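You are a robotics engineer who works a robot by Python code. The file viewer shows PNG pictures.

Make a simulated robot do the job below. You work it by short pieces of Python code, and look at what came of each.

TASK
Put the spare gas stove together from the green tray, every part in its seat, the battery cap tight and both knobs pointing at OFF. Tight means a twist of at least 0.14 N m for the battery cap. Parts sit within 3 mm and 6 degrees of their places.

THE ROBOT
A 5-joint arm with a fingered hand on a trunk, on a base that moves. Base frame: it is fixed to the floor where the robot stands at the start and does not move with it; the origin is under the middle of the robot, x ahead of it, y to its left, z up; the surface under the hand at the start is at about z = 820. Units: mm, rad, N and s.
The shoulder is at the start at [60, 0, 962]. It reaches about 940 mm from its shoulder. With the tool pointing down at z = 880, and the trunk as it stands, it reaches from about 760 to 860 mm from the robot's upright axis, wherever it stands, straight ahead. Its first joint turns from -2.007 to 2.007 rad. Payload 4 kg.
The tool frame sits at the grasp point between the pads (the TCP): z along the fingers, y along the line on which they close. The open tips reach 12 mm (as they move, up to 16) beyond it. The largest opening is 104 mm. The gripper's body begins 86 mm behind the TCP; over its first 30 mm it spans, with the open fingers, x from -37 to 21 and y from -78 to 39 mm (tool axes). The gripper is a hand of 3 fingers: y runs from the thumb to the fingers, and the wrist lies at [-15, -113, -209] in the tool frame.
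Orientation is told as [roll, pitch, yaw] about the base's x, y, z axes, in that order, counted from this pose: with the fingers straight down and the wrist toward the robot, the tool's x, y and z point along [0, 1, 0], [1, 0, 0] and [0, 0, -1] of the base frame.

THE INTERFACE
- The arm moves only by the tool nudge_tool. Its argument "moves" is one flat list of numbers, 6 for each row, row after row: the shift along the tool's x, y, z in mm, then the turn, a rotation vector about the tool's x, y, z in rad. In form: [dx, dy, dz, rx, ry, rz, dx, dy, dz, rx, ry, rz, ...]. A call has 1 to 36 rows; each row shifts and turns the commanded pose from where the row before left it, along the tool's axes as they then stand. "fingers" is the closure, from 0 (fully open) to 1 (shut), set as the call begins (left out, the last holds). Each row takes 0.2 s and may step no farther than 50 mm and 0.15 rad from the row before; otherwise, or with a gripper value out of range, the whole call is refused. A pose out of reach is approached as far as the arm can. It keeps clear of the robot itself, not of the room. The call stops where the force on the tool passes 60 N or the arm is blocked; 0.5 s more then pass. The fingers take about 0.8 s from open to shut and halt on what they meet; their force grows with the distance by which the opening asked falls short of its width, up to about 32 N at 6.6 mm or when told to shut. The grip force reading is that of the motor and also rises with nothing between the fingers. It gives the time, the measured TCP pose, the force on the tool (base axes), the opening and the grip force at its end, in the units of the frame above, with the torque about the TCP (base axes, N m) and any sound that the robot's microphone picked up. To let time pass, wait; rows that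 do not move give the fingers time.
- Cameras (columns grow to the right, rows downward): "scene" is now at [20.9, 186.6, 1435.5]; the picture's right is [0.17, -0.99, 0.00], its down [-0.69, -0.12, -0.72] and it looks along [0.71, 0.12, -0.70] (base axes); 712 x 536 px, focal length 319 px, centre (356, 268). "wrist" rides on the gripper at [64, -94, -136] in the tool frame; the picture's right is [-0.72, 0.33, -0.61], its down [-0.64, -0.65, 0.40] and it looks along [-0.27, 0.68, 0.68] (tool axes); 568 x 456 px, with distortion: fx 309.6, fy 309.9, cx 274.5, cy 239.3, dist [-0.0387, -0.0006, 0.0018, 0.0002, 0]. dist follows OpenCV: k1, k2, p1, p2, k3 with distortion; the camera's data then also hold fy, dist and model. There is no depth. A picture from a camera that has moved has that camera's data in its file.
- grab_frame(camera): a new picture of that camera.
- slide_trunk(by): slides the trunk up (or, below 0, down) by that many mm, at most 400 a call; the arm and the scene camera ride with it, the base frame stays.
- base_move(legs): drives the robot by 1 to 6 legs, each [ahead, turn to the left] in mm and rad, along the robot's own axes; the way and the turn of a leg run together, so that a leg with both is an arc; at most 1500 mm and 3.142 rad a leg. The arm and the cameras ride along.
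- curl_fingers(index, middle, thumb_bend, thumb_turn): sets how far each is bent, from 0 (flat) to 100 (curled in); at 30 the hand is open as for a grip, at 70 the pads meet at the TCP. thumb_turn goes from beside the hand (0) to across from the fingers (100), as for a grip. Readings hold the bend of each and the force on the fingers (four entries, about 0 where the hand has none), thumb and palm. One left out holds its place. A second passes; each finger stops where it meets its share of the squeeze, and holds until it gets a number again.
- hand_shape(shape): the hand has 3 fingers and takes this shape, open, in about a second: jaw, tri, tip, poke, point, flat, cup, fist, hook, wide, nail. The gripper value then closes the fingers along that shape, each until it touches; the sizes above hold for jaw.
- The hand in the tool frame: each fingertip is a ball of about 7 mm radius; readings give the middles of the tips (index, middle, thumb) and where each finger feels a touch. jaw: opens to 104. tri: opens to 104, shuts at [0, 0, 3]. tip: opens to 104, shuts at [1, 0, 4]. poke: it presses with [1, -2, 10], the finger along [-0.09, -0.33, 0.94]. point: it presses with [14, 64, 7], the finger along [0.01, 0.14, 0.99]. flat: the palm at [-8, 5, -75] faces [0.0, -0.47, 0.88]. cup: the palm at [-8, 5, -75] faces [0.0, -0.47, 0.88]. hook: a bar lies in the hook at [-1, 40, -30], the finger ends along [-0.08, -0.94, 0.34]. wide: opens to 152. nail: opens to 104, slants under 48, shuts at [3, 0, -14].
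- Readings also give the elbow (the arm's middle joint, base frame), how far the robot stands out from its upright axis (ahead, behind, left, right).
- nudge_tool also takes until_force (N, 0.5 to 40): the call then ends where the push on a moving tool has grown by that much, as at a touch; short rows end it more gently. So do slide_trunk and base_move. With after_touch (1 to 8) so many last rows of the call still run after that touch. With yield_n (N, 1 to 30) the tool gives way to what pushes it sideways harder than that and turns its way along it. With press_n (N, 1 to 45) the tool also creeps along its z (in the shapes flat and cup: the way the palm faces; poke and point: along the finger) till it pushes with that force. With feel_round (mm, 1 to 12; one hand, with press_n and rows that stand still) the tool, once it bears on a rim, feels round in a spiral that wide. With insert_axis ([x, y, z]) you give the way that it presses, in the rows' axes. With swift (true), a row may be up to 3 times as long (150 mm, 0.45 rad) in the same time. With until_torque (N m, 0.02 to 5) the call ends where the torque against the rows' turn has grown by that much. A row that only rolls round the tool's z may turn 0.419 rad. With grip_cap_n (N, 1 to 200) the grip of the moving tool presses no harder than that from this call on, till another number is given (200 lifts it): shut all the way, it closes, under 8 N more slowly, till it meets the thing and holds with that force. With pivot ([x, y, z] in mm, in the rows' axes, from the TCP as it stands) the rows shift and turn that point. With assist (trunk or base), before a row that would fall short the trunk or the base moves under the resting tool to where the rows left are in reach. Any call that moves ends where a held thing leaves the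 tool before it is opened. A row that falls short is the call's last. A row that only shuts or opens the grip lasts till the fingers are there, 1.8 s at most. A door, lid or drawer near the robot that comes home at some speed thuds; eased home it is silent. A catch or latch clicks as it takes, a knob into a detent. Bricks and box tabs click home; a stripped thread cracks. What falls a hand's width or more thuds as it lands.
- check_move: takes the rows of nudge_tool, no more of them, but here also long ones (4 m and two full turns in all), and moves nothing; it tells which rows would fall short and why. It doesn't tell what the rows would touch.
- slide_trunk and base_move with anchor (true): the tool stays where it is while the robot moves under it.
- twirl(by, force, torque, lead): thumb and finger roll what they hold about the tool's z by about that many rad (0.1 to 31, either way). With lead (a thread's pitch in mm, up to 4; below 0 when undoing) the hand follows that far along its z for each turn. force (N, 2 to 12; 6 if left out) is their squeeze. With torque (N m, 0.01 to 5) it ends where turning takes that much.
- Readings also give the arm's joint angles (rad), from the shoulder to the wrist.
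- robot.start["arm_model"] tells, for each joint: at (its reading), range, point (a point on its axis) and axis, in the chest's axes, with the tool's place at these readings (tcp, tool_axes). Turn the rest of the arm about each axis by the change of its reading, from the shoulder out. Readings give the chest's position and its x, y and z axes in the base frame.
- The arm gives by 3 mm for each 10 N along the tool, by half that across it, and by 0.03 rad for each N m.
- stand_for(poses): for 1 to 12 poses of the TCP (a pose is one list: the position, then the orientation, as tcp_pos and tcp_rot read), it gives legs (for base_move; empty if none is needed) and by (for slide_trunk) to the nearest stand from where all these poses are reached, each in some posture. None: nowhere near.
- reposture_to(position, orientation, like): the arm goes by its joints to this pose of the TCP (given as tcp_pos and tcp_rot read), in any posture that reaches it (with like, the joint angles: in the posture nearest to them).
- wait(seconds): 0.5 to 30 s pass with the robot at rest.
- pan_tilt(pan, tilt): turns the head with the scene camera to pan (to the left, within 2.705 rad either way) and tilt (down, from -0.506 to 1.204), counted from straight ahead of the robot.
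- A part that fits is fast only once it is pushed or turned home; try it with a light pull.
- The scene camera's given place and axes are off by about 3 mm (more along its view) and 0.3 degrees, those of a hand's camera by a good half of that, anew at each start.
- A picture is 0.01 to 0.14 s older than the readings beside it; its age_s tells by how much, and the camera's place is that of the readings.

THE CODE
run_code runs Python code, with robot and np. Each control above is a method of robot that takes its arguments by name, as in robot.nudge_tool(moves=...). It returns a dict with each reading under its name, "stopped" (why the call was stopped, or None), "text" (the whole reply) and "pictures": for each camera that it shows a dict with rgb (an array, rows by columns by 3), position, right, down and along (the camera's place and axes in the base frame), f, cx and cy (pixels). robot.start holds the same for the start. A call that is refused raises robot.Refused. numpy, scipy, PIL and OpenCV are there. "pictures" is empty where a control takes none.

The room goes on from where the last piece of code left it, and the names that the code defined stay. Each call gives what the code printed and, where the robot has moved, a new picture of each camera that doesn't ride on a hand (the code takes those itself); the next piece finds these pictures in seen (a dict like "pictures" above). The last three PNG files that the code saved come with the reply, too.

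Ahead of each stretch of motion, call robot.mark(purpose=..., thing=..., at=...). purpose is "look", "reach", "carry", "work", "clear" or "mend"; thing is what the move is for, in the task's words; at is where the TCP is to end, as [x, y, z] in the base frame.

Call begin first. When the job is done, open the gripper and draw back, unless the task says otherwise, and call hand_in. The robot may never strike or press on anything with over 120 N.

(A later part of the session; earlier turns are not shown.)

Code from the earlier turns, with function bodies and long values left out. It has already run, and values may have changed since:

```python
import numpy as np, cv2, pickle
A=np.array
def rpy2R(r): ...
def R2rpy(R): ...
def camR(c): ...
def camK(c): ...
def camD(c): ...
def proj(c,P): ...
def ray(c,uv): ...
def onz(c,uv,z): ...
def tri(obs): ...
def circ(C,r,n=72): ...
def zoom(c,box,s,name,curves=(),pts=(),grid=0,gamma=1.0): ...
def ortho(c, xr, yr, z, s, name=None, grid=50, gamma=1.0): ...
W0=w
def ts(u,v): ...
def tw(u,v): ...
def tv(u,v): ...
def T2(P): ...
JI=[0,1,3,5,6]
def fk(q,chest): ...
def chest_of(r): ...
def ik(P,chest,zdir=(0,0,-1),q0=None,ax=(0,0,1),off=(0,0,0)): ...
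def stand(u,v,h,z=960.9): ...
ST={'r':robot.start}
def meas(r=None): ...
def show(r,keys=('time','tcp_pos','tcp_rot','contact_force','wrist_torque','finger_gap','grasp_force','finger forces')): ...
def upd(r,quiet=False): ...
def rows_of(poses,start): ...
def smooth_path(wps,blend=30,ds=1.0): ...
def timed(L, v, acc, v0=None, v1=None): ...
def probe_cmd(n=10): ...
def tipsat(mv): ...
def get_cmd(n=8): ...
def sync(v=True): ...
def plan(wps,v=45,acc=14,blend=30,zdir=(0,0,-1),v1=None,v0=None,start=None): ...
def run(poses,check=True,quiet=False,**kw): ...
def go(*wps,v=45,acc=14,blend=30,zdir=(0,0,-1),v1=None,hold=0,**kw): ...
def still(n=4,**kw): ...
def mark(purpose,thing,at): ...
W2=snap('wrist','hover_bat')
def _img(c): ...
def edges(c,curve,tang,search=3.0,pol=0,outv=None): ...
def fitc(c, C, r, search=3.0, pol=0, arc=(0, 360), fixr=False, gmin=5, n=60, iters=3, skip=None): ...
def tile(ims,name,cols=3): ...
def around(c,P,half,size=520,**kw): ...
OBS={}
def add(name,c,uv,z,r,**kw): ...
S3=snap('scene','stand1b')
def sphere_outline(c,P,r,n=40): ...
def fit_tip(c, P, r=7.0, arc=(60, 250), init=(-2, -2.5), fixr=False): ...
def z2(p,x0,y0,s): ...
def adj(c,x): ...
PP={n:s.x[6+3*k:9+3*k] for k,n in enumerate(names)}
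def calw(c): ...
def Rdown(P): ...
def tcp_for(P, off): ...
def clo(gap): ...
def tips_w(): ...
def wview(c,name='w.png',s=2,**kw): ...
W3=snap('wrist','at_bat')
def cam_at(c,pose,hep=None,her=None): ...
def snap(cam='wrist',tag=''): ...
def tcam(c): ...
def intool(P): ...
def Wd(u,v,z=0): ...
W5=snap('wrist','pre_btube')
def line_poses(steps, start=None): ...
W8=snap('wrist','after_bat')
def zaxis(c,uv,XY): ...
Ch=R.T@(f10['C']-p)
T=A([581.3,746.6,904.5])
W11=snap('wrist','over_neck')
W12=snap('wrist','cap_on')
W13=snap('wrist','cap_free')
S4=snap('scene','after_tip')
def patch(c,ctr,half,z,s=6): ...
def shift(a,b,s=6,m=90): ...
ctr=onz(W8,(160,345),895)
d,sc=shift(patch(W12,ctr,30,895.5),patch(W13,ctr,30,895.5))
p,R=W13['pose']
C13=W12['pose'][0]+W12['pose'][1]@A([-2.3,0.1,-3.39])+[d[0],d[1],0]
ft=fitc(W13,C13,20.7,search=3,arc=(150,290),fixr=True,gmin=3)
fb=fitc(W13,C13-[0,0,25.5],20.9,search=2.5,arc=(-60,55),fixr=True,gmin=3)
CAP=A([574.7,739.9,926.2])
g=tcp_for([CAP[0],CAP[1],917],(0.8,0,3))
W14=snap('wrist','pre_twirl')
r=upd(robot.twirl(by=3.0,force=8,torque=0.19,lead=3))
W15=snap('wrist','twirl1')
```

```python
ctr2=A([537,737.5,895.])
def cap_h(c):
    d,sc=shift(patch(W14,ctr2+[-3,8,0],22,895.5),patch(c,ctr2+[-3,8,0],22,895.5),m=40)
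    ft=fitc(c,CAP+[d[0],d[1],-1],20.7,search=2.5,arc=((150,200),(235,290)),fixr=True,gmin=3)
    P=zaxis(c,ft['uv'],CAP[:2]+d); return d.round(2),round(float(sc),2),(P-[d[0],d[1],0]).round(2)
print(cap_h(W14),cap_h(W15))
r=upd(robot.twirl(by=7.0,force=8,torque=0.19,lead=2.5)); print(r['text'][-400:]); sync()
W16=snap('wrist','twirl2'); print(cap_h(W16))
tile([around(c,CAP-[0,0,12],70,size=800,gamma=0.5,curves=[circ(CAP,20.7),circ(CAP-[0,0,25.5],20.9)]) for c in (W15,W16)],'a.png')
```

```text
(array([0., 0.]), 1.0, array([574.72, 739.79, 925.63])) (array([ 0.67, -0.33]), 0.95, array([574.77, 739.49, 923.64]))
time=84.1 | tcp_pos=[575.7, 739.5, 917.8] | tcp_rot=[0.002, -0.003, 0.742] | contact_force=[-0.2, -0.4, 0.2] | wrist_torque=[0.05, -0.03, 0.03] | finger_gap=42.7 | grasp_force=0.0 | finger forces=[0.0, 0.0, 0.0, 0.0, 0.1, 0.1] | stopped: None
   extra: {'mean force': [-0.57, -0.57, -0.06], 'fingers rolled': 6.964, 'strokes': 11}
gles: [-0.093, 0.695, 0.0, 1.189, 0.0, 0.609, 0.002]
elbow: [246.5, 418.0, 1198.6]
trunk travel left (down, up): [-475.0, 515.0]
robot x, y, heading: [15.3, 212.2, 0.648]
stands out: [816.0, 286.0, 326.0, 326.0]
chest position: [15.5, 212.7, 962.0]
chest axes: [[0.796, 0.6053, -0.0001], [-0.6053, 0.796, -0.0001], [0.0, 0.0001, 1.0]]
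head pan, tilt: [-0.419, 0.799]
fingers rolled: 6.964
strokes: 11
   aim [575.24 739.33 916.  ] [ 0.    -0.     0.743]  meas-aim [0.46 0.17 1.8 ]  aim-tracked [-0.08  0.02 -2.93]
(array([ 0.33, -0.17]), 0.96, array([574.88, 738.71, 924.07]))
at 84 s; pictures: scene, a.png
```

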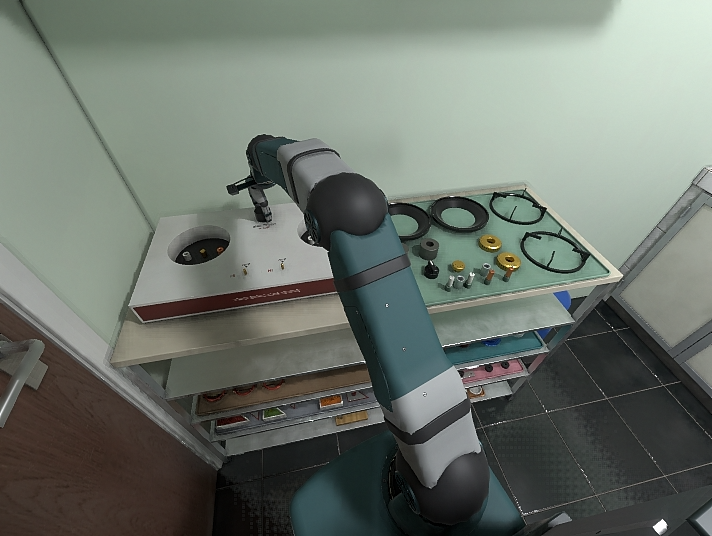

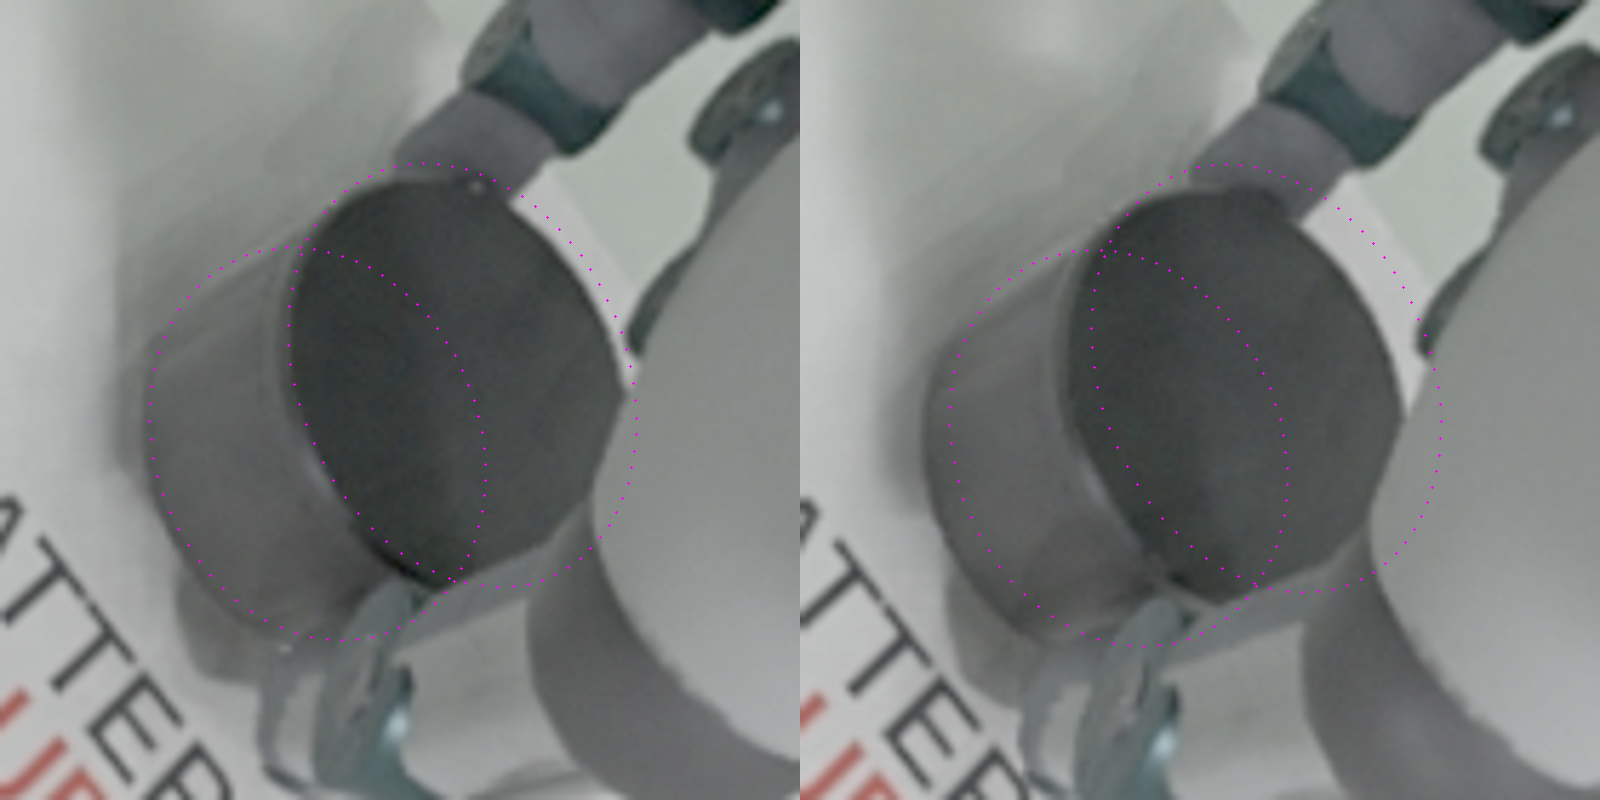

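```python
def cap_h(c,z0):
    d,sc=shift(patch(W14,ctr2+[-3,8,0],22,895.5),patch(c,ctr2+[-3,8,0],22,895.5),m=40)
    ft=fitc(c,[CAP[0]+d[0],CAP[1]+d[1],z0],20.7,search=2.5,arc=((150,200),(235,290)),fixr=True,gmin=3)
    P=zaxis(c,ft['uv'],CAP[:2]+d); return d.round(2),round(float(sc),2),(P-[d[0],d[1],0]).round(2)
print(cap_h(W16,921.5),cap_h(W16,920.5))
r=upd(robot.twirl(by=3.0,force=10,torque=0.19,lead=2.5)); print(r['text'][-300:]); sync()
W17=snap('wrist','twirl3'); print(cap_h(W17,920.5))
tile([around(c,CAP-[0,0,12],70,size=800,gamma=0.5,curves=[circ(CAP-[0,0,5],20.7),circ(CAP-[0,0,30.5],20.9)]) for c in (W16,W17)],'a.png')
```

```text
(array([ 0.33, -0.17]), 0.96, array([574.75, 739.57, 920.02])) (array([ 0.33, -0.17]), 0.96, array([574.73, 739.74, 920.23]))
time=99.1 | tcp_pos=[575.1, 740.3, 914.5] | tcp_rot=[0.002, -0.003, 0.742] | contact_force=[1.0, 0.1, -0.1] | wrist_torque=[0.02, -0.03, -0.02] | finger_gap=39.9 | grasp_force=0.1 | finger forces=[0.1, 0.0, 0.1, 0.0, 0.0, 0.1] | stopped: None
   extra: {'mean force': [-1.0, -1.36, 0.18], 'fingers rolled': 3.072, 'strokes': 6}
 (down, up): [-475.0, 515.0]
robot x, y, heading: [15.3, 212.2, 0.65]
stands out: [815.0, 286.0, 326.0, 326.0]
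chest position: [15.5, 212.7, 962.0]
chest axes: [[0.7959, 0.6054, -0.0001], [-0.6054, 0.7959, -0.0001], [0.0, 0.0001, 1.0]]
head pan, tilt: [-0.419, 0.799]
fingers rolled: 3.072
strokes: 6
   aim [575.23 739.3  914.96] [ 0.    -0.     0.743]  meas-aim [-0.13  1.   -0.46]  aim-tracked [-0.01 -0.02 -1.04]
(array([ 0.5 , -0.17]), 0.96, array([574.77, 739.49, 918.26]))
at 99 s; pictures: scene, a.png
```

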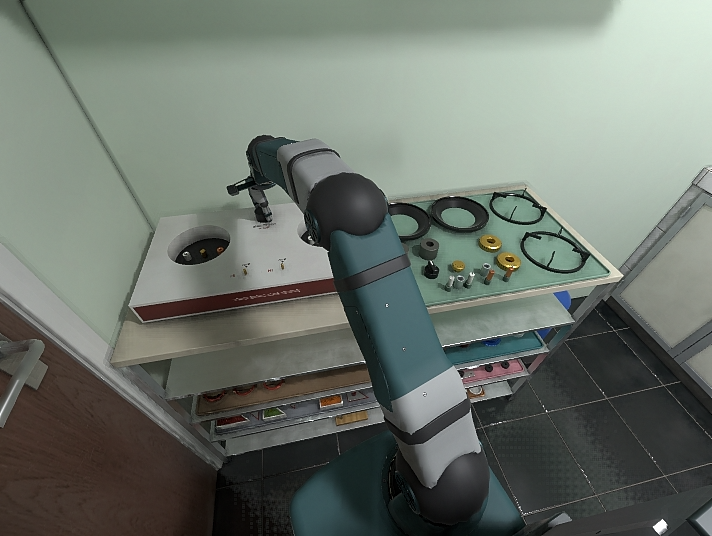

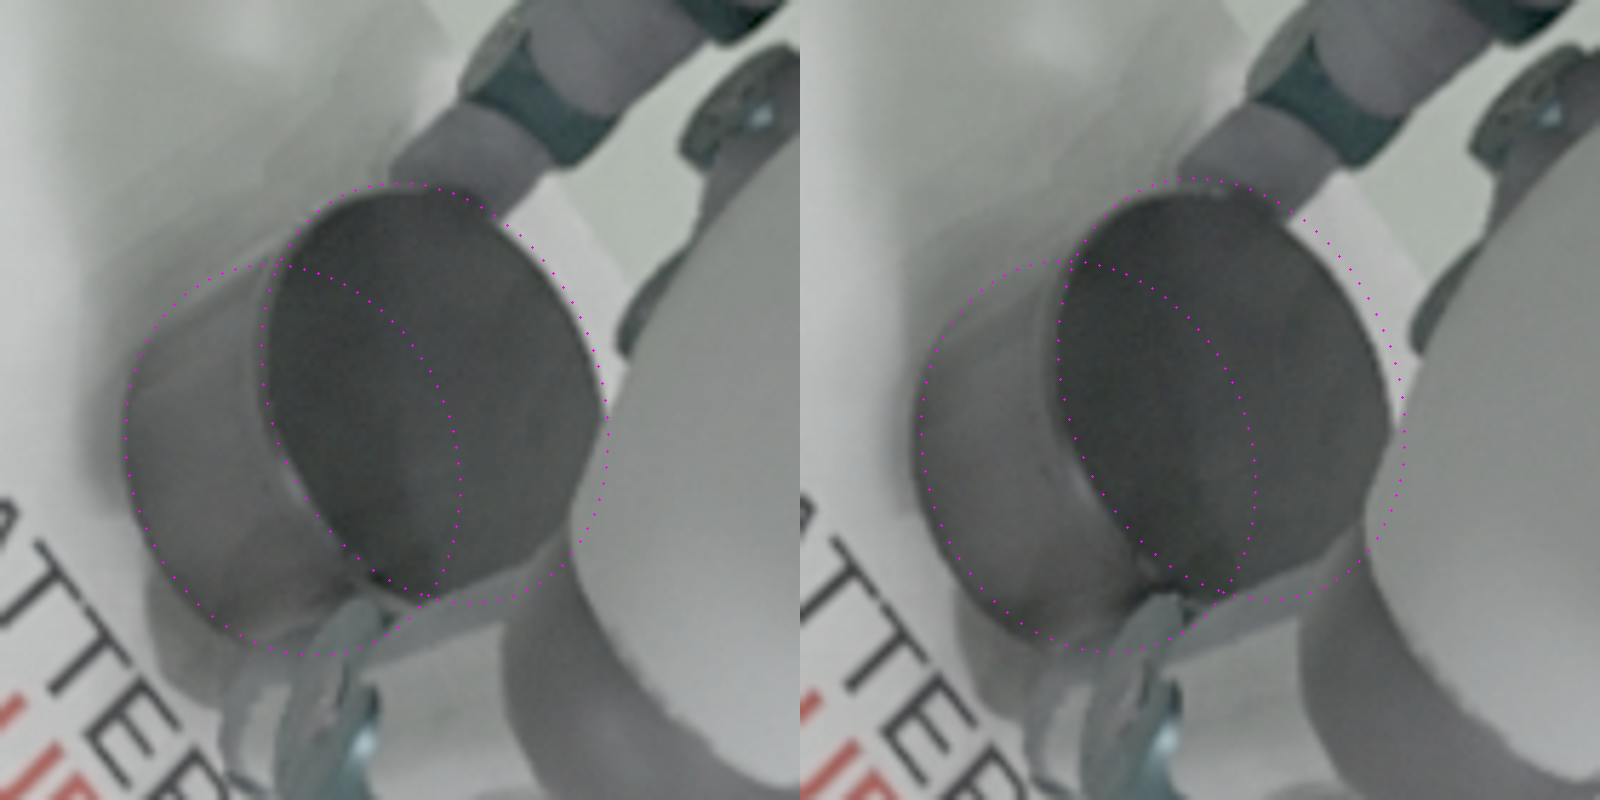

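```python
r=upd(robot.twirl(by=6.0,force=10,torque=0.19,lead=3.5)); print(r['text'][-420:]); sync()
W18=snap('wrist','twirl4'); print(cap_h(W18,917.5))
tile([around(c,CAP-[0,0,12],70,size=800,gamma=0.5,curves=[circ(CAP-[0,0,8],20.7),circ(CAP-[0,0,33.5],20.9)]) for c in (W17,W18)],'a.png')
```

```text
time=106.3 | tcp_pos=[574.9, 738.8, 913.9] | tcp_rot=[0.002, -0.001, 0.742] | contact_force=[0.3, -0.5, 0.1] | wrist_torque=[0.01, -0.03, -0.01] | finger_gap=44.4 | grasp_force=0.0 | finger forces=[0.0, 0.0, 0.0, 0.0, 0.0, 0.1] | stopped: the twist at the wrist rose to the torque asked for
   extra: {'mean force': [-1.68, -1.61, 0.02], 'fingers rolled': 1.204, 'strokes': 2}
07, 0.002]
elbow: [241.2, 417.1, 1198.5]
trunk travel left (down, up): [-475.0, 515.0]
robot x, y, heading: [15.3, 212.2, 0.648]
stands out: [815.0, 286.0, 326.0, 326.0]
chest position: [15.5, 212.7, 962.0]
chest axes: [[0.7961, 0.6052, -0.0001], [-0.6052, 0.7961, -0.0001], [0.0, 0.0001, 1.0]]
head pan, tilt: [-0.419, 0.799]
fingers rolled: 1.204
strokes: 2
stopped: the twist at the wrist rose to the torque asked for
   aim [575.3  739.36 914.6 ] [ 0.    -0.     0.743]  meas-aim [-0.4  -0.56 -0.7 ]  aim-tracked [ 0.07  0.06 -0.36]
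(array([0.5, 0. ]), 0.98, array([574.72, 739.78, 918.25]))
at 106 s; pictures: scene, a.png
```

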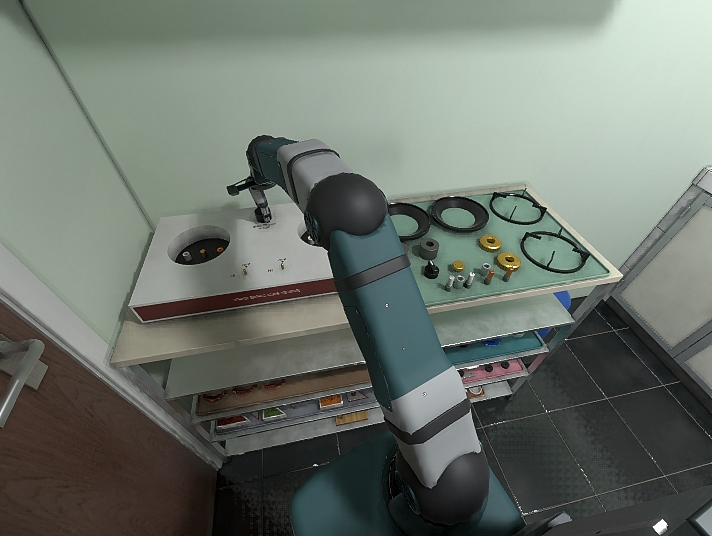

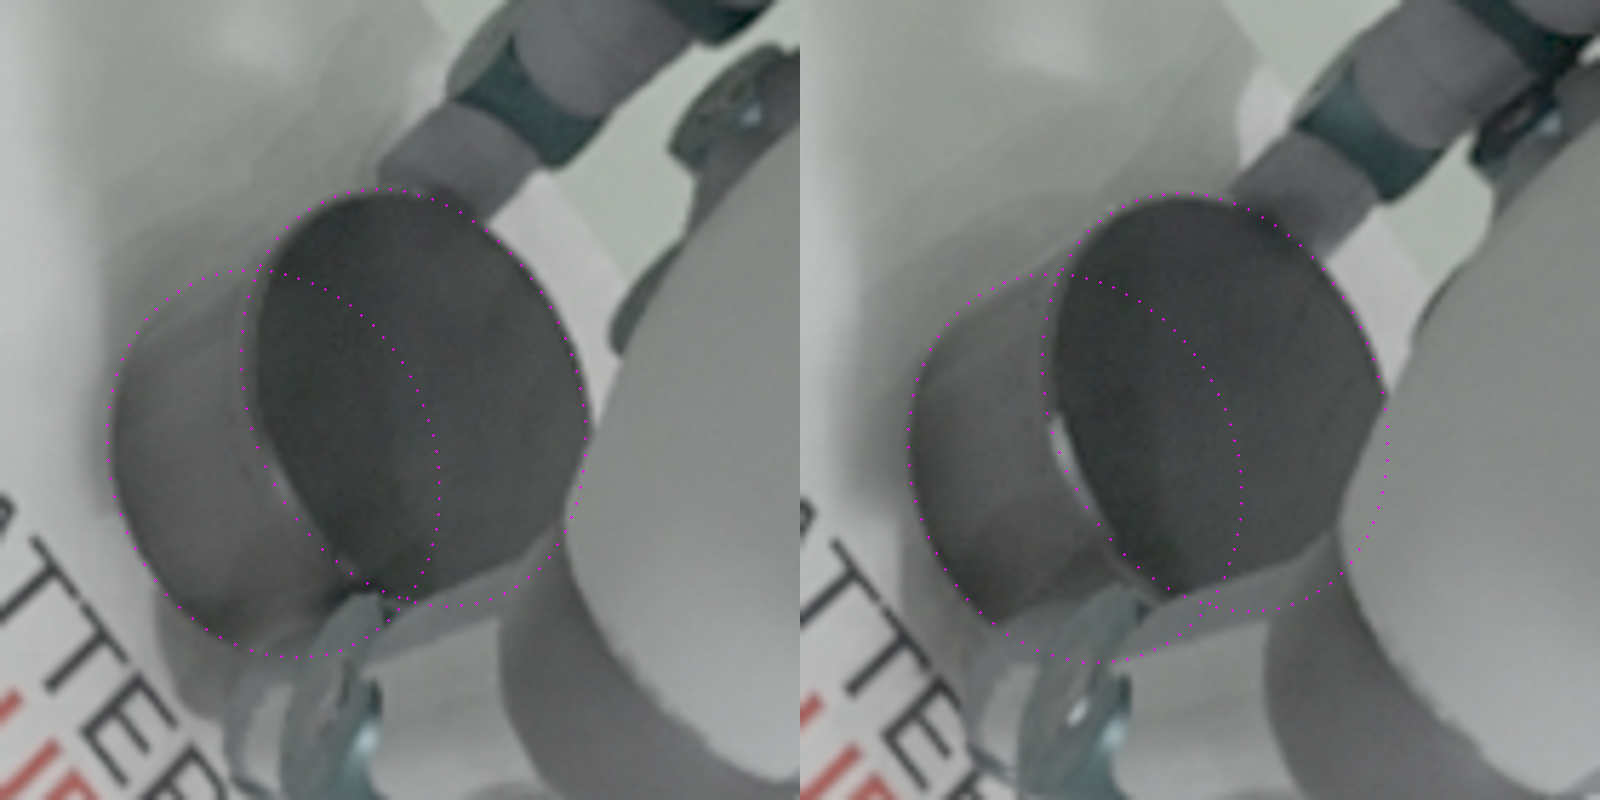

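```python
r=upd(robot.twirl(by=0.7,force=12,torque=0.22,lead=1.0)); print(r['text'][-200:]); sync()
W19=snap('wrist','twirl5'); print(cap_h(W19,917.5))
wview(W19,gamma=0.7)
```

```text
time=142.7 | tcp_pos=[572.7, 743.0, 913.7] | tcp_rot=[-0.068, 0.007, 0.843] | contact_force=[0.2, 0.3, -0.3] | wrist_torque=[-0.03, 0.01, -0.02] | finger_gap=60.2 | grasp_force=0.0 | finger forces=[0.0, 0.0, 0.1, 0.0, 0.1, 0.1] | stopped: it turns too hard, or the strokes slip, at about 0.06 N m
   extra: {'fingers rolled': 0.401, 'strokes': 2}
.7961, 0.6052, 0.0], [-0.6052, 0.7961, -0.0001], [0.0, 0.0001, 1.0]]
head pan, tilt: [-0.419, 0.799]
fingers rolled: 0.401
strokes: 2
stopped: it turns too hard, or the strokes slip, at about 0.06 N m
   aim [571.53 741.85 914.44] [-0.069  0.008  0.848]  meas-aim [ 1.17  1.15 -0.74]  aim-tracked [-3.76  2.49 -0.16]
(array([ 0.  , -0.17]), 0.91, array([574.72, 739.81, 918.19]))
at 143 s; pictures: scene, w.png
```

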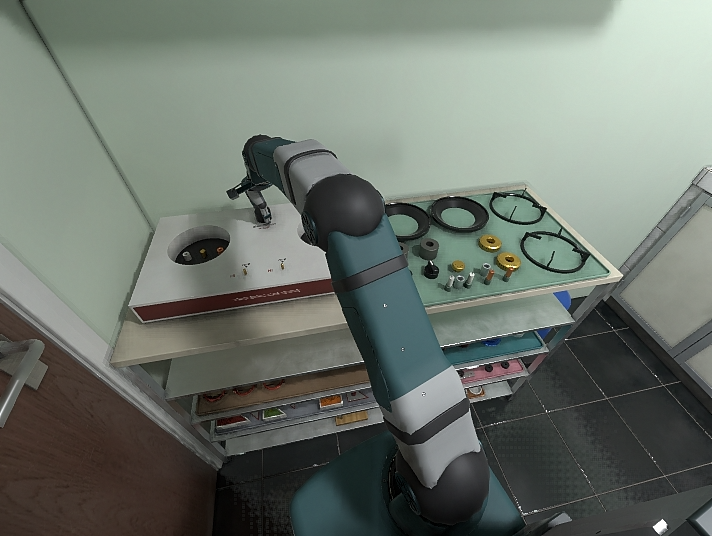

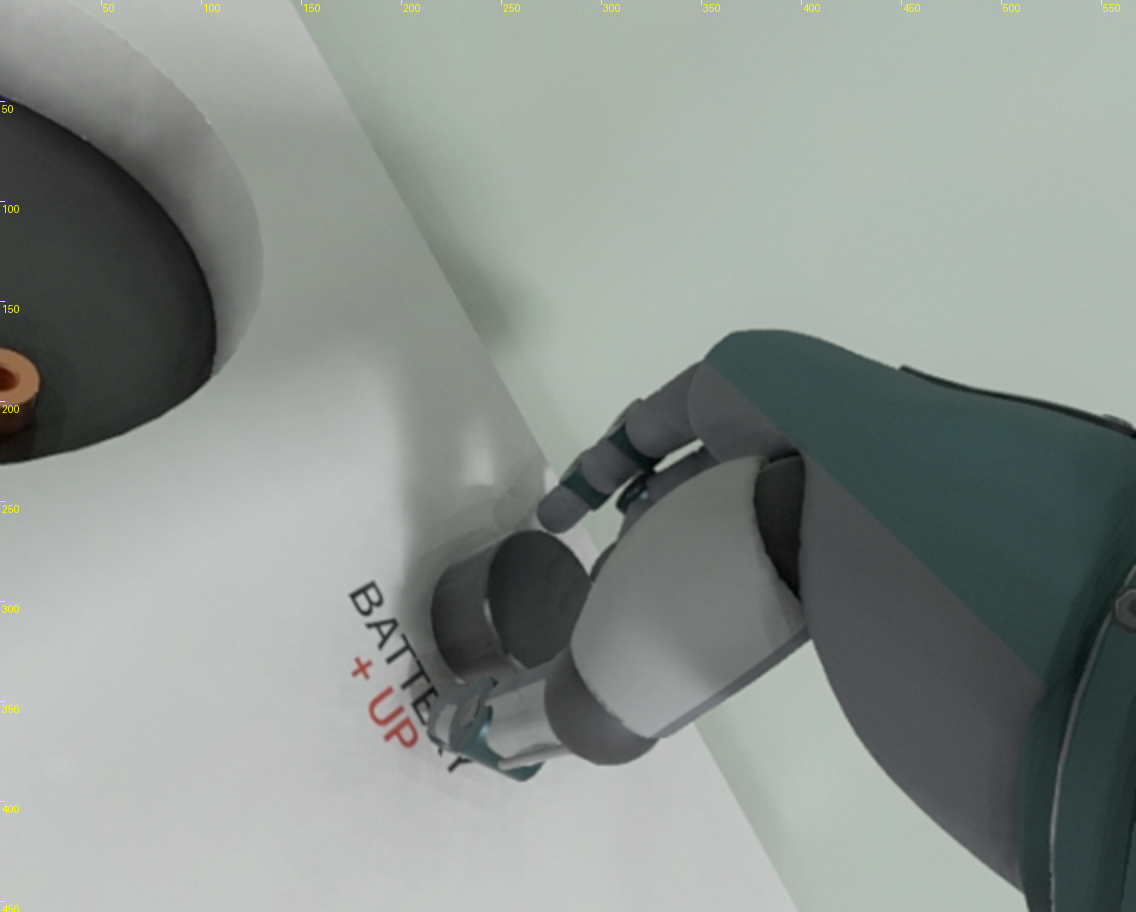

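```python
def pose_y(P,psi,off,q0=None):
    ch=chest_of(ST['r']); q,R,e=ik(P,ch,zdir=(np.cos(psi),np.sin(psi),0),ax=(0,1,0),off=off,q0=q0 if q0 is not None else A(ST['r']['joint angles'])[JI]); assert e<0.3,e
    return A(P,float)-R@A(off,float),R
OFFT=(0.3,-0.8,3.5); PC=A([574.7,739.8,910.5])
psi=0.85
mark('work','battery cap',PC)
r=run([pose_y(PC,psi,OFFT)]*2)
r=still(5,fingers=1.0,grip_cap_n=16); print(r['fingertips'])
T0=A(r['wrist_torque'])
r=run([pose_y(PC,psi-0.02*k,OFFT) for k in range(1,16)],until_torque=0.15); print(r['fingertips'],r.get('touch'))
```

```text
time=143.4 | tcp_pos=[575.2, 739.8, 913.6] | tcp_rot=[-0.074, -0.001, 0.851] | contact_force=[0.1, 0.0, 0.0] | wrist_torque=[-0.01, -0.03, 0.0] | finger_gap=60.2 | grasp_force=0.1 | finger forces=[0.1, 0.0, 0.1, 0.0, 0.0, 0.1] | stopped: None
   extra: {"joints allow a turn about the tool's z of": [0.0, 0.0]}
time=145.9 | tcp_pos=[575.6, 739.7, 913.4] | tcp_rot=[-0.074, -0.001, 0.851] | contact_force=[1.3, -1.6, -0.2] | wrist_torque=[-0.04, 0.01, 0.0] | finger_gap=34.3 | grasp_force=10.9 | finger forces=[9.6, 0.1, 0.1, 0.1, 9.6, 0.0] | stopped: None
   extra: {'mean force': [0.27, -0.34, -0.01], 'touch': [[1.1, 18.3, 3.9], None, [-0.2, -24.1, 2.9]], "joints allow a turn about the tool's z of": [0.0, 0.0]}
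[[0.5, 21.3, 3.9], [-8.7, -2.7, -58.4], [-1.2, -28.4, 3.1]]
time=148.4 | tcp_pos=[575.0, 741.9, 912.8] | tcp_rot=[0.008, 0.001, 0.736] | contact_force=[2.3, -1.9, -0.3] | wrist_torque=[-0.01, 0.0, 0.15] | finger_gap=33.5 | grasp_force=16.1 | finger forces=[15.7, 0.0, 0.1, 0.1, 16.1, 0.0] | stopped: stopped in row 7: the torque grew by the amount asked; the commanded pose is now the measured one
   extra: {'touch': [[0.6, 17.1, 3.9], None, [-2.8, -24.2, 3.3]], "joints allow a turn about the tool's z of": [0.0, 0.0], 'stopped in row 7': 'the torque grew by the amount asked; the commanded pose is now the measured one'}
   aim [575.13 740.84 913.48] [0.009 0.001 0.732]  meas-aim [-0.13  1.06 -0.68]  aim-tracked [-0.66  1.29 -0.44]
[[-1.6, 20.1, 4.4], [-10.0, -2.1, -59.0], [-2.3, -29.2, 2.9]] [[0.6, 17.1, 3.9], None, [-2.8, -24.2, 3.3]]
at 148 s; pictures: scene
```

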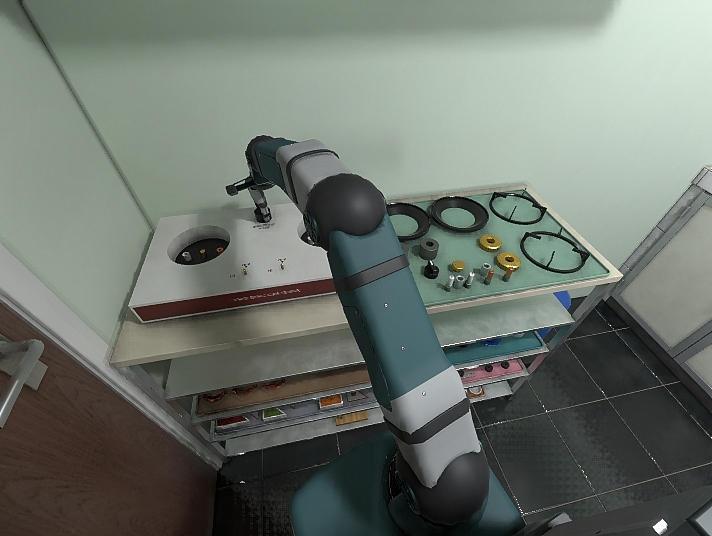

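```python
p,R=ST['cmd']; PC2=p+R@A(OFFT)+[0.3,-0.3,0]; psi=np.arctan2(R[1,1],R[0,1]); print(PC2,psi)
ps=[pose_y(PC2,psi-0.018*k,OFFT) for k in range(1,4)]
r=run(ps+[ps[-1]]*2); print(r['fingertips'])
```

```text
[574.61  740.253 909.987] 0.731938189442241
time=149.5 | tcp_pos=[575.0, 742.0, 912.9] | tcp_rot=[0.045, -0.001, 0.684] | contact_force=[0.5, -3.2, 0.9] | wrist_torque=[-0.01, -0.06, 0.24] | finger_gap=33.8 | grasp_force=15.8 | finger forces=[15.1, 0.0, 0.0, 0.0, 15.6, 0.0] | stopped: None
   extra: {'mean force': [1.91, -3.27, 1.05], 'touch': [[0.5, 17.0, 3.5], None, [-3.2, -24.0, 2.8]], "joints allow a turn about the tool's z of": [0.0, 0.0]}
[[-1.6, 20.1, 4.4], [-10.0, -2.1, -59.0], [-2.3, -29.2, 2.9]]
at 150 s; pictures: scene
```

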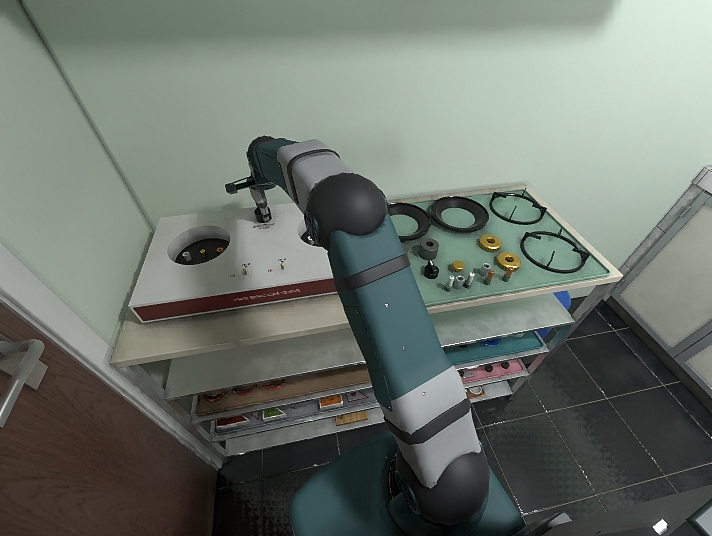

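```python
def ori_blend_up(dz,n):
    # straight up, easing the tool back to straight down
    return plan([ST['cmd'][0]+[0,0,dz]],v=20,acc=8)
p=ST['cmd'][0]; TC2=PP['tc2']
hv=tcp_for([TC2[0],TC2[1],925],(-2,0,3.7))
mark('clear','battery cap',p+[0,0,55])
r=still(3,fingers=clo(62),quiet=True)
mark('reach','thermocouple',hv)
r=go(p+[0,0,60],hv+[0,0,45],hv,v=48,acc=12,blend=45)
r=upd(robot.hand_shape(shape='jaw'))
W20=snap('wrist','hover_tc2'); print(W20['dread'])
S5=snap('scene','after_cap')
wview(W20,curves=[circ(PP[n],6.3,24) for n in ('tc1','tc2')]+[circ(PP['tube2'],10)])
```

```text
time=155.3 | tcp_pos=[562.9, 84.8, 929.3] | tcp_rot=[0.0, 0.001, -0.347] | contact_force=[-0.4, -0.6, -0.7] | wrist_torque=[-0.02, -0.01, -0.01] | finger_gap=63.2 | grasp_force=0.1 | finger forces=[0.0, 0.1, 0.1, 0.1, 0.1, 0.1] | stopped: None
   extra: {"joints allow a turn about the tool's z of": [0.0, 0.0]}
time=156.2 | tcp_pos=[562.8, 84.8, 929.3] | tcp_rot=[0.0, -0.001, -0.347] | contact_force=[-0.9, 0.0, 0.3] | wrist_torque=[0.02, -0.04, -0.02] | finger_gap=101.0 | grasp_force=0.1 | finger forces=[0.0, 0.0, 0.0, 0.1, 0.0, 0.0] | stopped: None
[-0.341  0.716  0.925]
at 156 s; pictures: scene, w.png
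```

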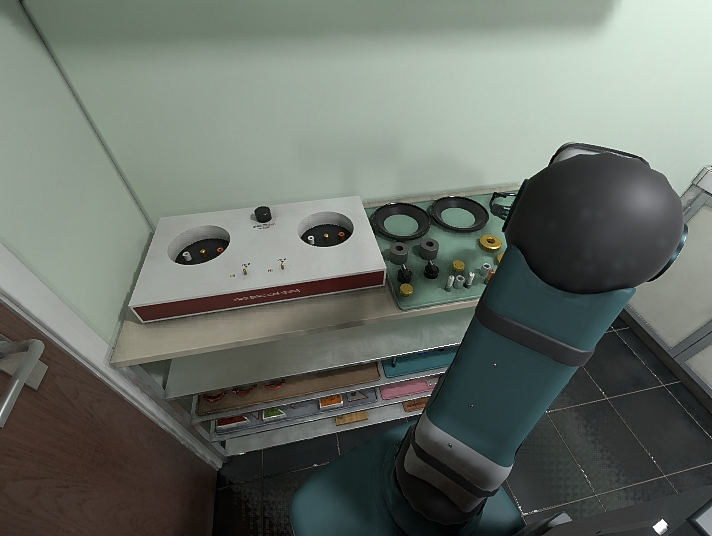

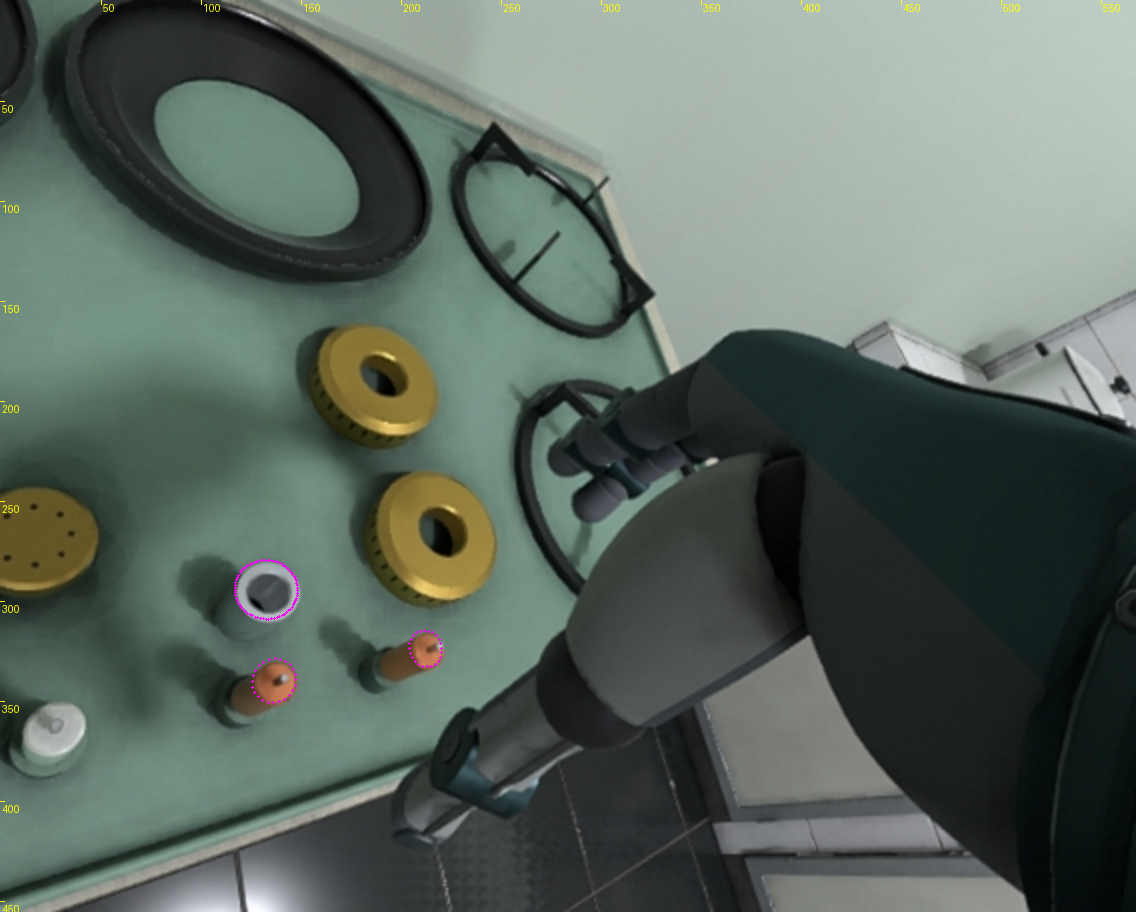

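```python
ims=[]
OBS['tc2']=[];OBS['tc1']=[]
for c in (W0,W2,W3,W20):
    add('tc2',c,tuple(proj(c,PP['tc2'])[0]),866.7,6.2,search=1.5,arc=(75,285),fixr=True)
for c in (W0,W20): add('tc1',c,tuple(proj(c,PP['tc1'])[0]),866.7,6.2,search=1.5,arc=(75,285),fixr=True)
add('tube2',W20,tuple(proj(W20,PP['tube2'])[0]),854,10,pol=-1,search=2)
add('ring1',W20,tuple(proj(W20,PP['ring1'])[0]),841.5,11.3,pol=1,search=2)
add('ring2',W20,(221.5,265),841.5,11.3,pol=1,search=2); add('ring2',W0,(144,269.5),841.5,11.3,pol=1,search=2)
add('drip2',W20,tuple(proj(W20,PP['drip2'])[0]),825,52,pol=-1,arc=(100,260),search=4)
for n in ('tc1','tc2','tube2','ring1','ring2','drip2'): PP[n]=tri(OBS[n])[0]; print(n,tri(OBS[n]))
P=PP['tc2']
cur=[circ(P,6.2,30),circ([P[0],P[1],838],6.2,30),circ([P[0],P[1],824],7.5,30)]
tile([around(c,P-[0,0,18],48,size=600,curves=cur,gamma=0.6) for c in (W0,W3,W20)],'b.png')
tile(ims,'a.png',cols=6)
```

```text
tc2 W0 [561.1   82.78 866.7 ] 6.2 0.1 31
tc2 hover_bat [561.18  83.72 866.7 ] 6.2 0.38 28
tc2 at_bat [561.03  82.76 866.7 ] 6.2 0.32 21
tc2 hover_tc2 [560.08  82.23 866.7 ] 6.2 0.25 29
tc1 W0 [539.16 129.6  866.7 ] 6.2 0.36 33
tc1 hover_tc2 [538.11 129.6  866.7 ] 6.2 0.27 34
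tube2 hover_tc2 [568.98 136.37 854.  ] 10.05 0.06 60
ring1 hover_tc2 [687.38 115.65 841.5 ] 11.5 0.22 60
ring2 hover_tc2 [621.75  71.98 841.5 ] 11.64 0.3 60
ring2 W0 [622.68  72.53 841.5 ] 11.61 0.24 60
drip2 hover_tc2 [800.02 203.3  825.  ] 51.55 0.06 26
tc1 (array([538.607, 129.582, 866.817]), [array([-0.57,  0.52]), array([ 0.35, -0.87])])
tc2 (array([560.96 ,  82.624, 866.211]), [array([-0.08,  0.39]), array([0.67, 0.62]), array([-0.48,  0.2 ]), array([-0.62, -1.22])])
tube2 (array([569.63 , 136.895, 853.601]), [array([0.2 , 0.16]), array([0.07, 0.48]), array([0.12, 0.4 ]), array([-0.67, -0.98])])
ring1 (array([688.168, 116.207, 841.227]), [array([0.24, 0.2 ]), array([0.04, 0.44]), array([-0.49, -0.74])])
ring2 (array([621.641,  72.48 , 842.59 ]), [array([ 0.11, -0.52]), array([-0.24,  0.39])])
drip2 (array([801.673, 204.316, 824.301]), [array([0.25, 0.14]), array([0.14, 0.33]), array([-0.02,  0.35]), array([-0.64, -0.91])])
at 156 s; pictures: b.png, a.png
```

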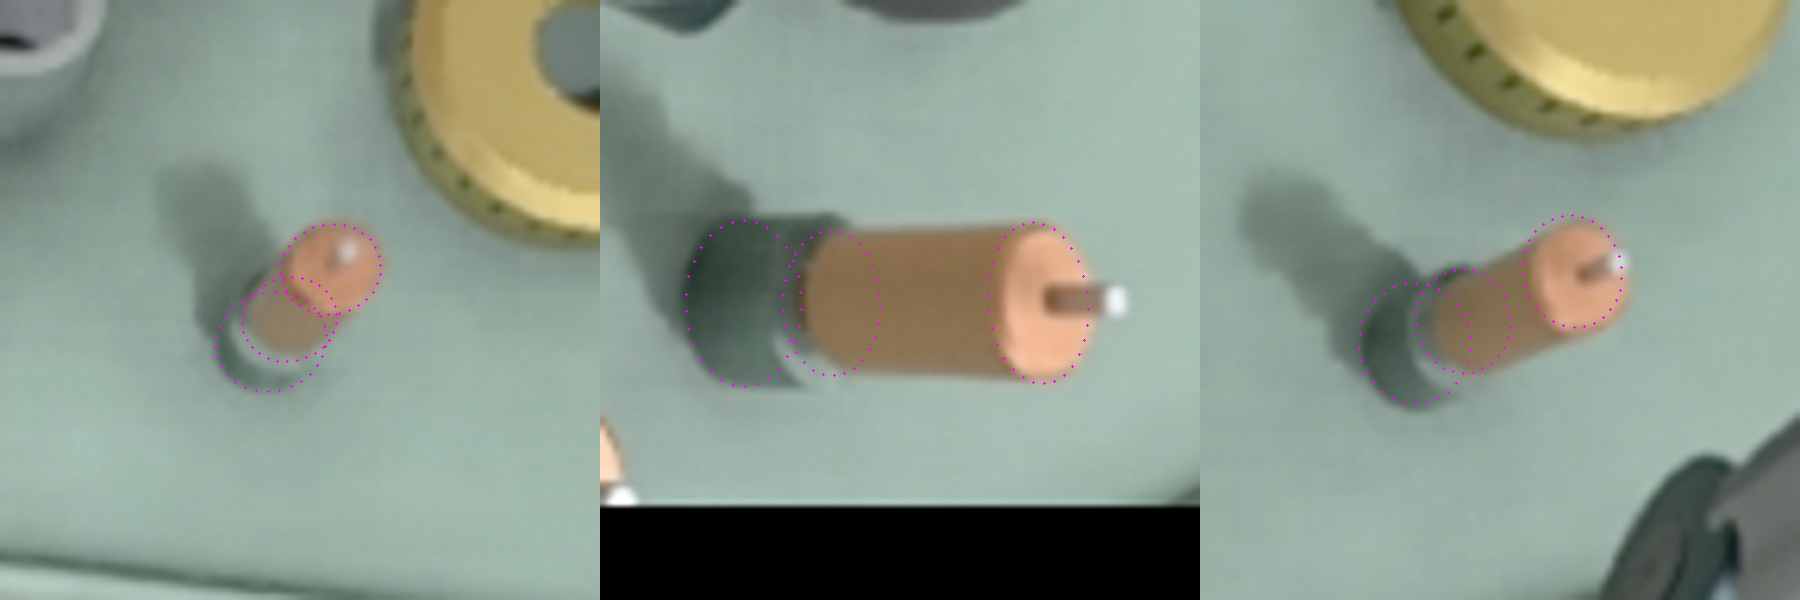

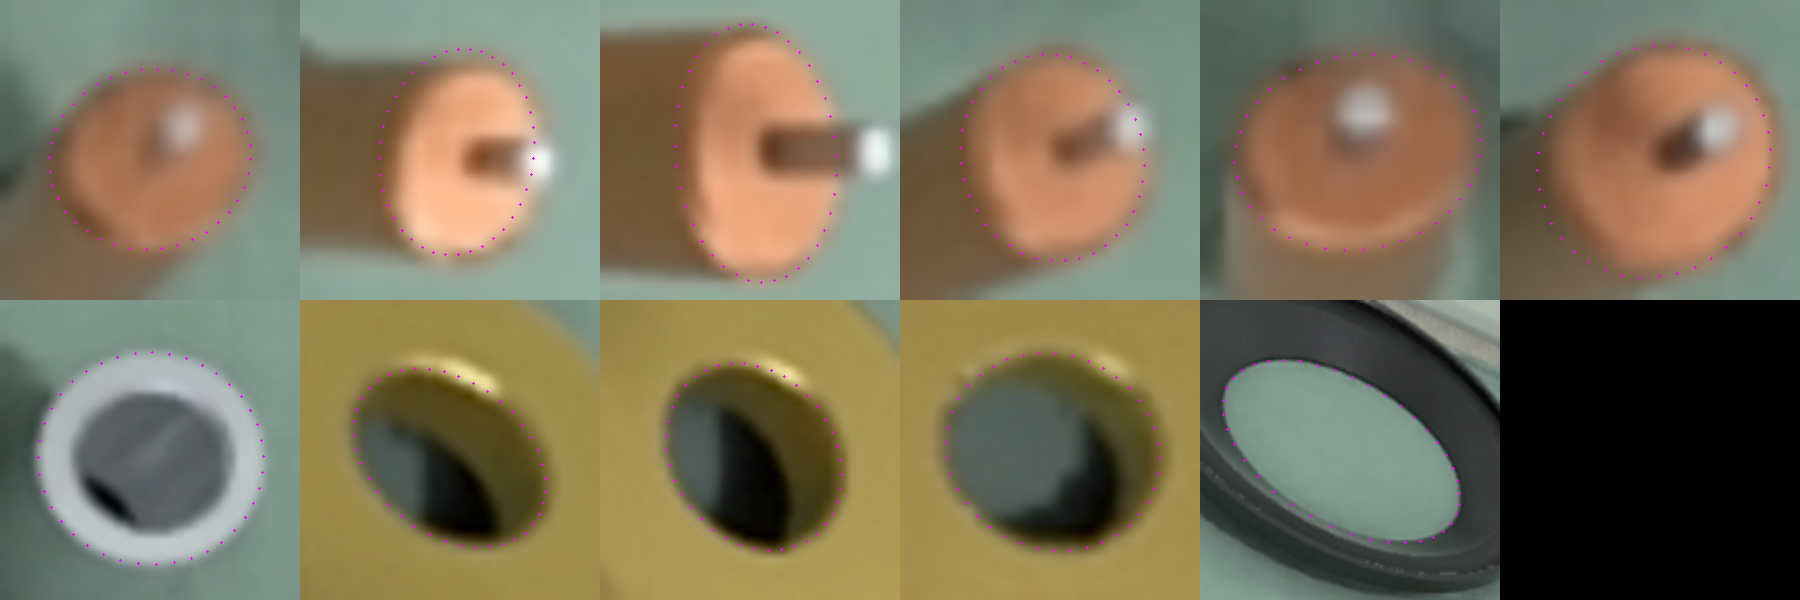

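```python
P=A([560.7,82.5,867.0])
g=tcp_for([P[0],P[1],858],(-2.2,-0.5,3.9)); print(g)
mark('reach','thermocouple',g)
r=go(g,v=18,acc=6,fingers=clo(26)); print(r['fingertips'])
W21=snap('wrist','at_tc2'); p,R=W21['pose']; print(W21['dread'])
f=fitc(W21,P,6.0,search=2.5,arc=(75,285),fixr=True); print(f['C'],R.T@(f['C']-p),f['res'])
im1=around(W21,P-[0,0,15],55,size=750,gamma=0.6,curves=[circ(f['C'],6,30)])
if np.linalg.norm((R.T@(f['C']-p))[:2]-[-2.2,-0.5])<1.8:
    r=still(5,fingers=1.0,grip_cap_n=8); print(r['fingertips'])
    W22=snap('wrist','grip_tc2'); p,R=W22['pose']
    f=fitc(W22,f['C'],6.0,search=2.5,arc=(100,270),fixr=True); print(f['C'],R.T@(f['C']-p),f['res'])
    tile([im1,around(W22,P-[0,0,15],55,size=750,gamma=0.6,curves=[circ(f['C'],6,30)])],'a.png')
else: im1.save('a.png')
```

```text
[561.919  84.399 861.9  ]
time=157.9 | tcp_pos=[562.7, 85.1, 862.2] | tcp_rot=[0.0, -0.001, -0.347] | contact_force=[0.5, -0.3, 0.9] | wrist_torque=[0.0, -0.03, 0.0] | finger_gap=25.4 | grasp_force=0.1 | finger forces=[0.1, 0.0, 0.0, 0.0, 0.0, 0.0] | stopped: None
   extra: {"joints allow a turn about the tool's z of": [0.0, 0.0]}
[[6.2, 19.5, 3.9], [-10.3, 20.5, 4.0], [0.1, -21.0, 2.7]]
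[ 0.944 -0.735 -0.878]
[560.88   81.893 867.   ] [-3.084  0.169 -4.75 ] 0.1242996577243859
time=159.6 | tcp_pos=[562.9, 85.3, 862.4] | tcp_rot=[0.0, -0.001, -0.347] | contact_force=[0.6, 0.3, -0.2] | wrist_torque=[0.0, -0.03, 0.01] | finger_gap=2.8 | grasp_force=7.3 | finger forces=[3.4, 3.5, 0.0, 0.1, 5.5, 0.0] | stopped: None
   extra: {'mean force': [0.33, 0.04, 0.02], 'touch': [[2.3, 1.6, 4.3], [-8.6, 5.0, 4.3], [-1.4, -6.0, 2.6]], "joints allow a turn about the tool's z of": [0.0, 0.0]}
[[5.7, 3.7, 4.3], [-10.1, 8.8, 4.6], [0.3, -11.2, 2.9]]
[562.159  79.487 867.   ] [-4.989  2.139 -4.685] 0.0935550101538409
at 160 s; pictures: scene, a.png
```

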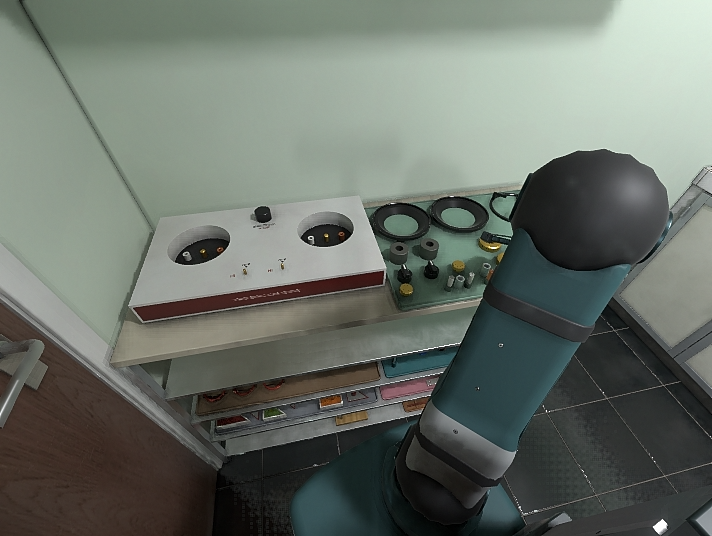

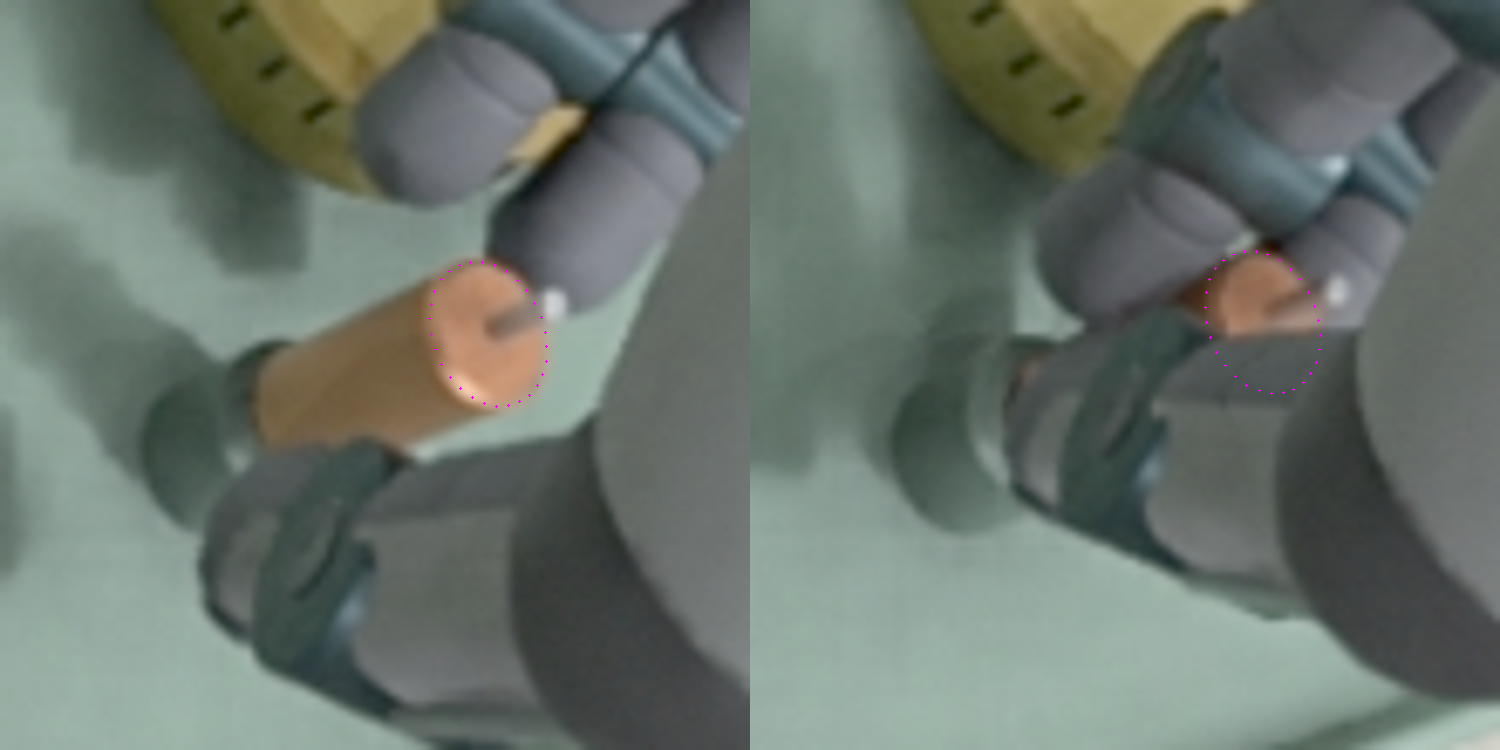

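```python
p=ST['cmd'][0]
mark('carry','thermocouple',Wd(757,542,890))
r=go(p+[0,0,50],v=14,acc=4); print(r['fingertips'])
W23=snap('wrist','lift_tc2'); p,R=W23['pose']
tile([around(W23,p-[0,0,18],50,size=1000,gamma=0.6,grid=10,curves=[circ(p+R@A([-4.5,-1,z]),rr,30) for z,rr in ((-5,6),(21,6),(37,3))])],'a.png')
```

```text
time=161.3 | tcp_pos=[562.7, 84.3, 912.1] | tcp_rot=[0.0, -0.001, -0.347] | contact_force=[0.6, 0.1, -0.5] | wrist_torque=[-0.01, -0.01, 0.01] | finger_gap=2.3 | grasp_force=7.1 | finger forces=[4.1, 4.8, 0.0, 0.0, 6.4, 0.1] | stopped: None
   extra: {'touch': [[2.5, 2.2, 3.7], [-8.2, 4.4, 4.1], [-2.5, -6.4, 2.4]], "joints allow a turn about the tool's z of": [0.0, 0.0]}
[[5.7, 3.7, 4.3], [-10.1, 8.8, 4.6], [0.3, -11.2, 2.9]]
at 161 s; pictures: scene, a.png
```

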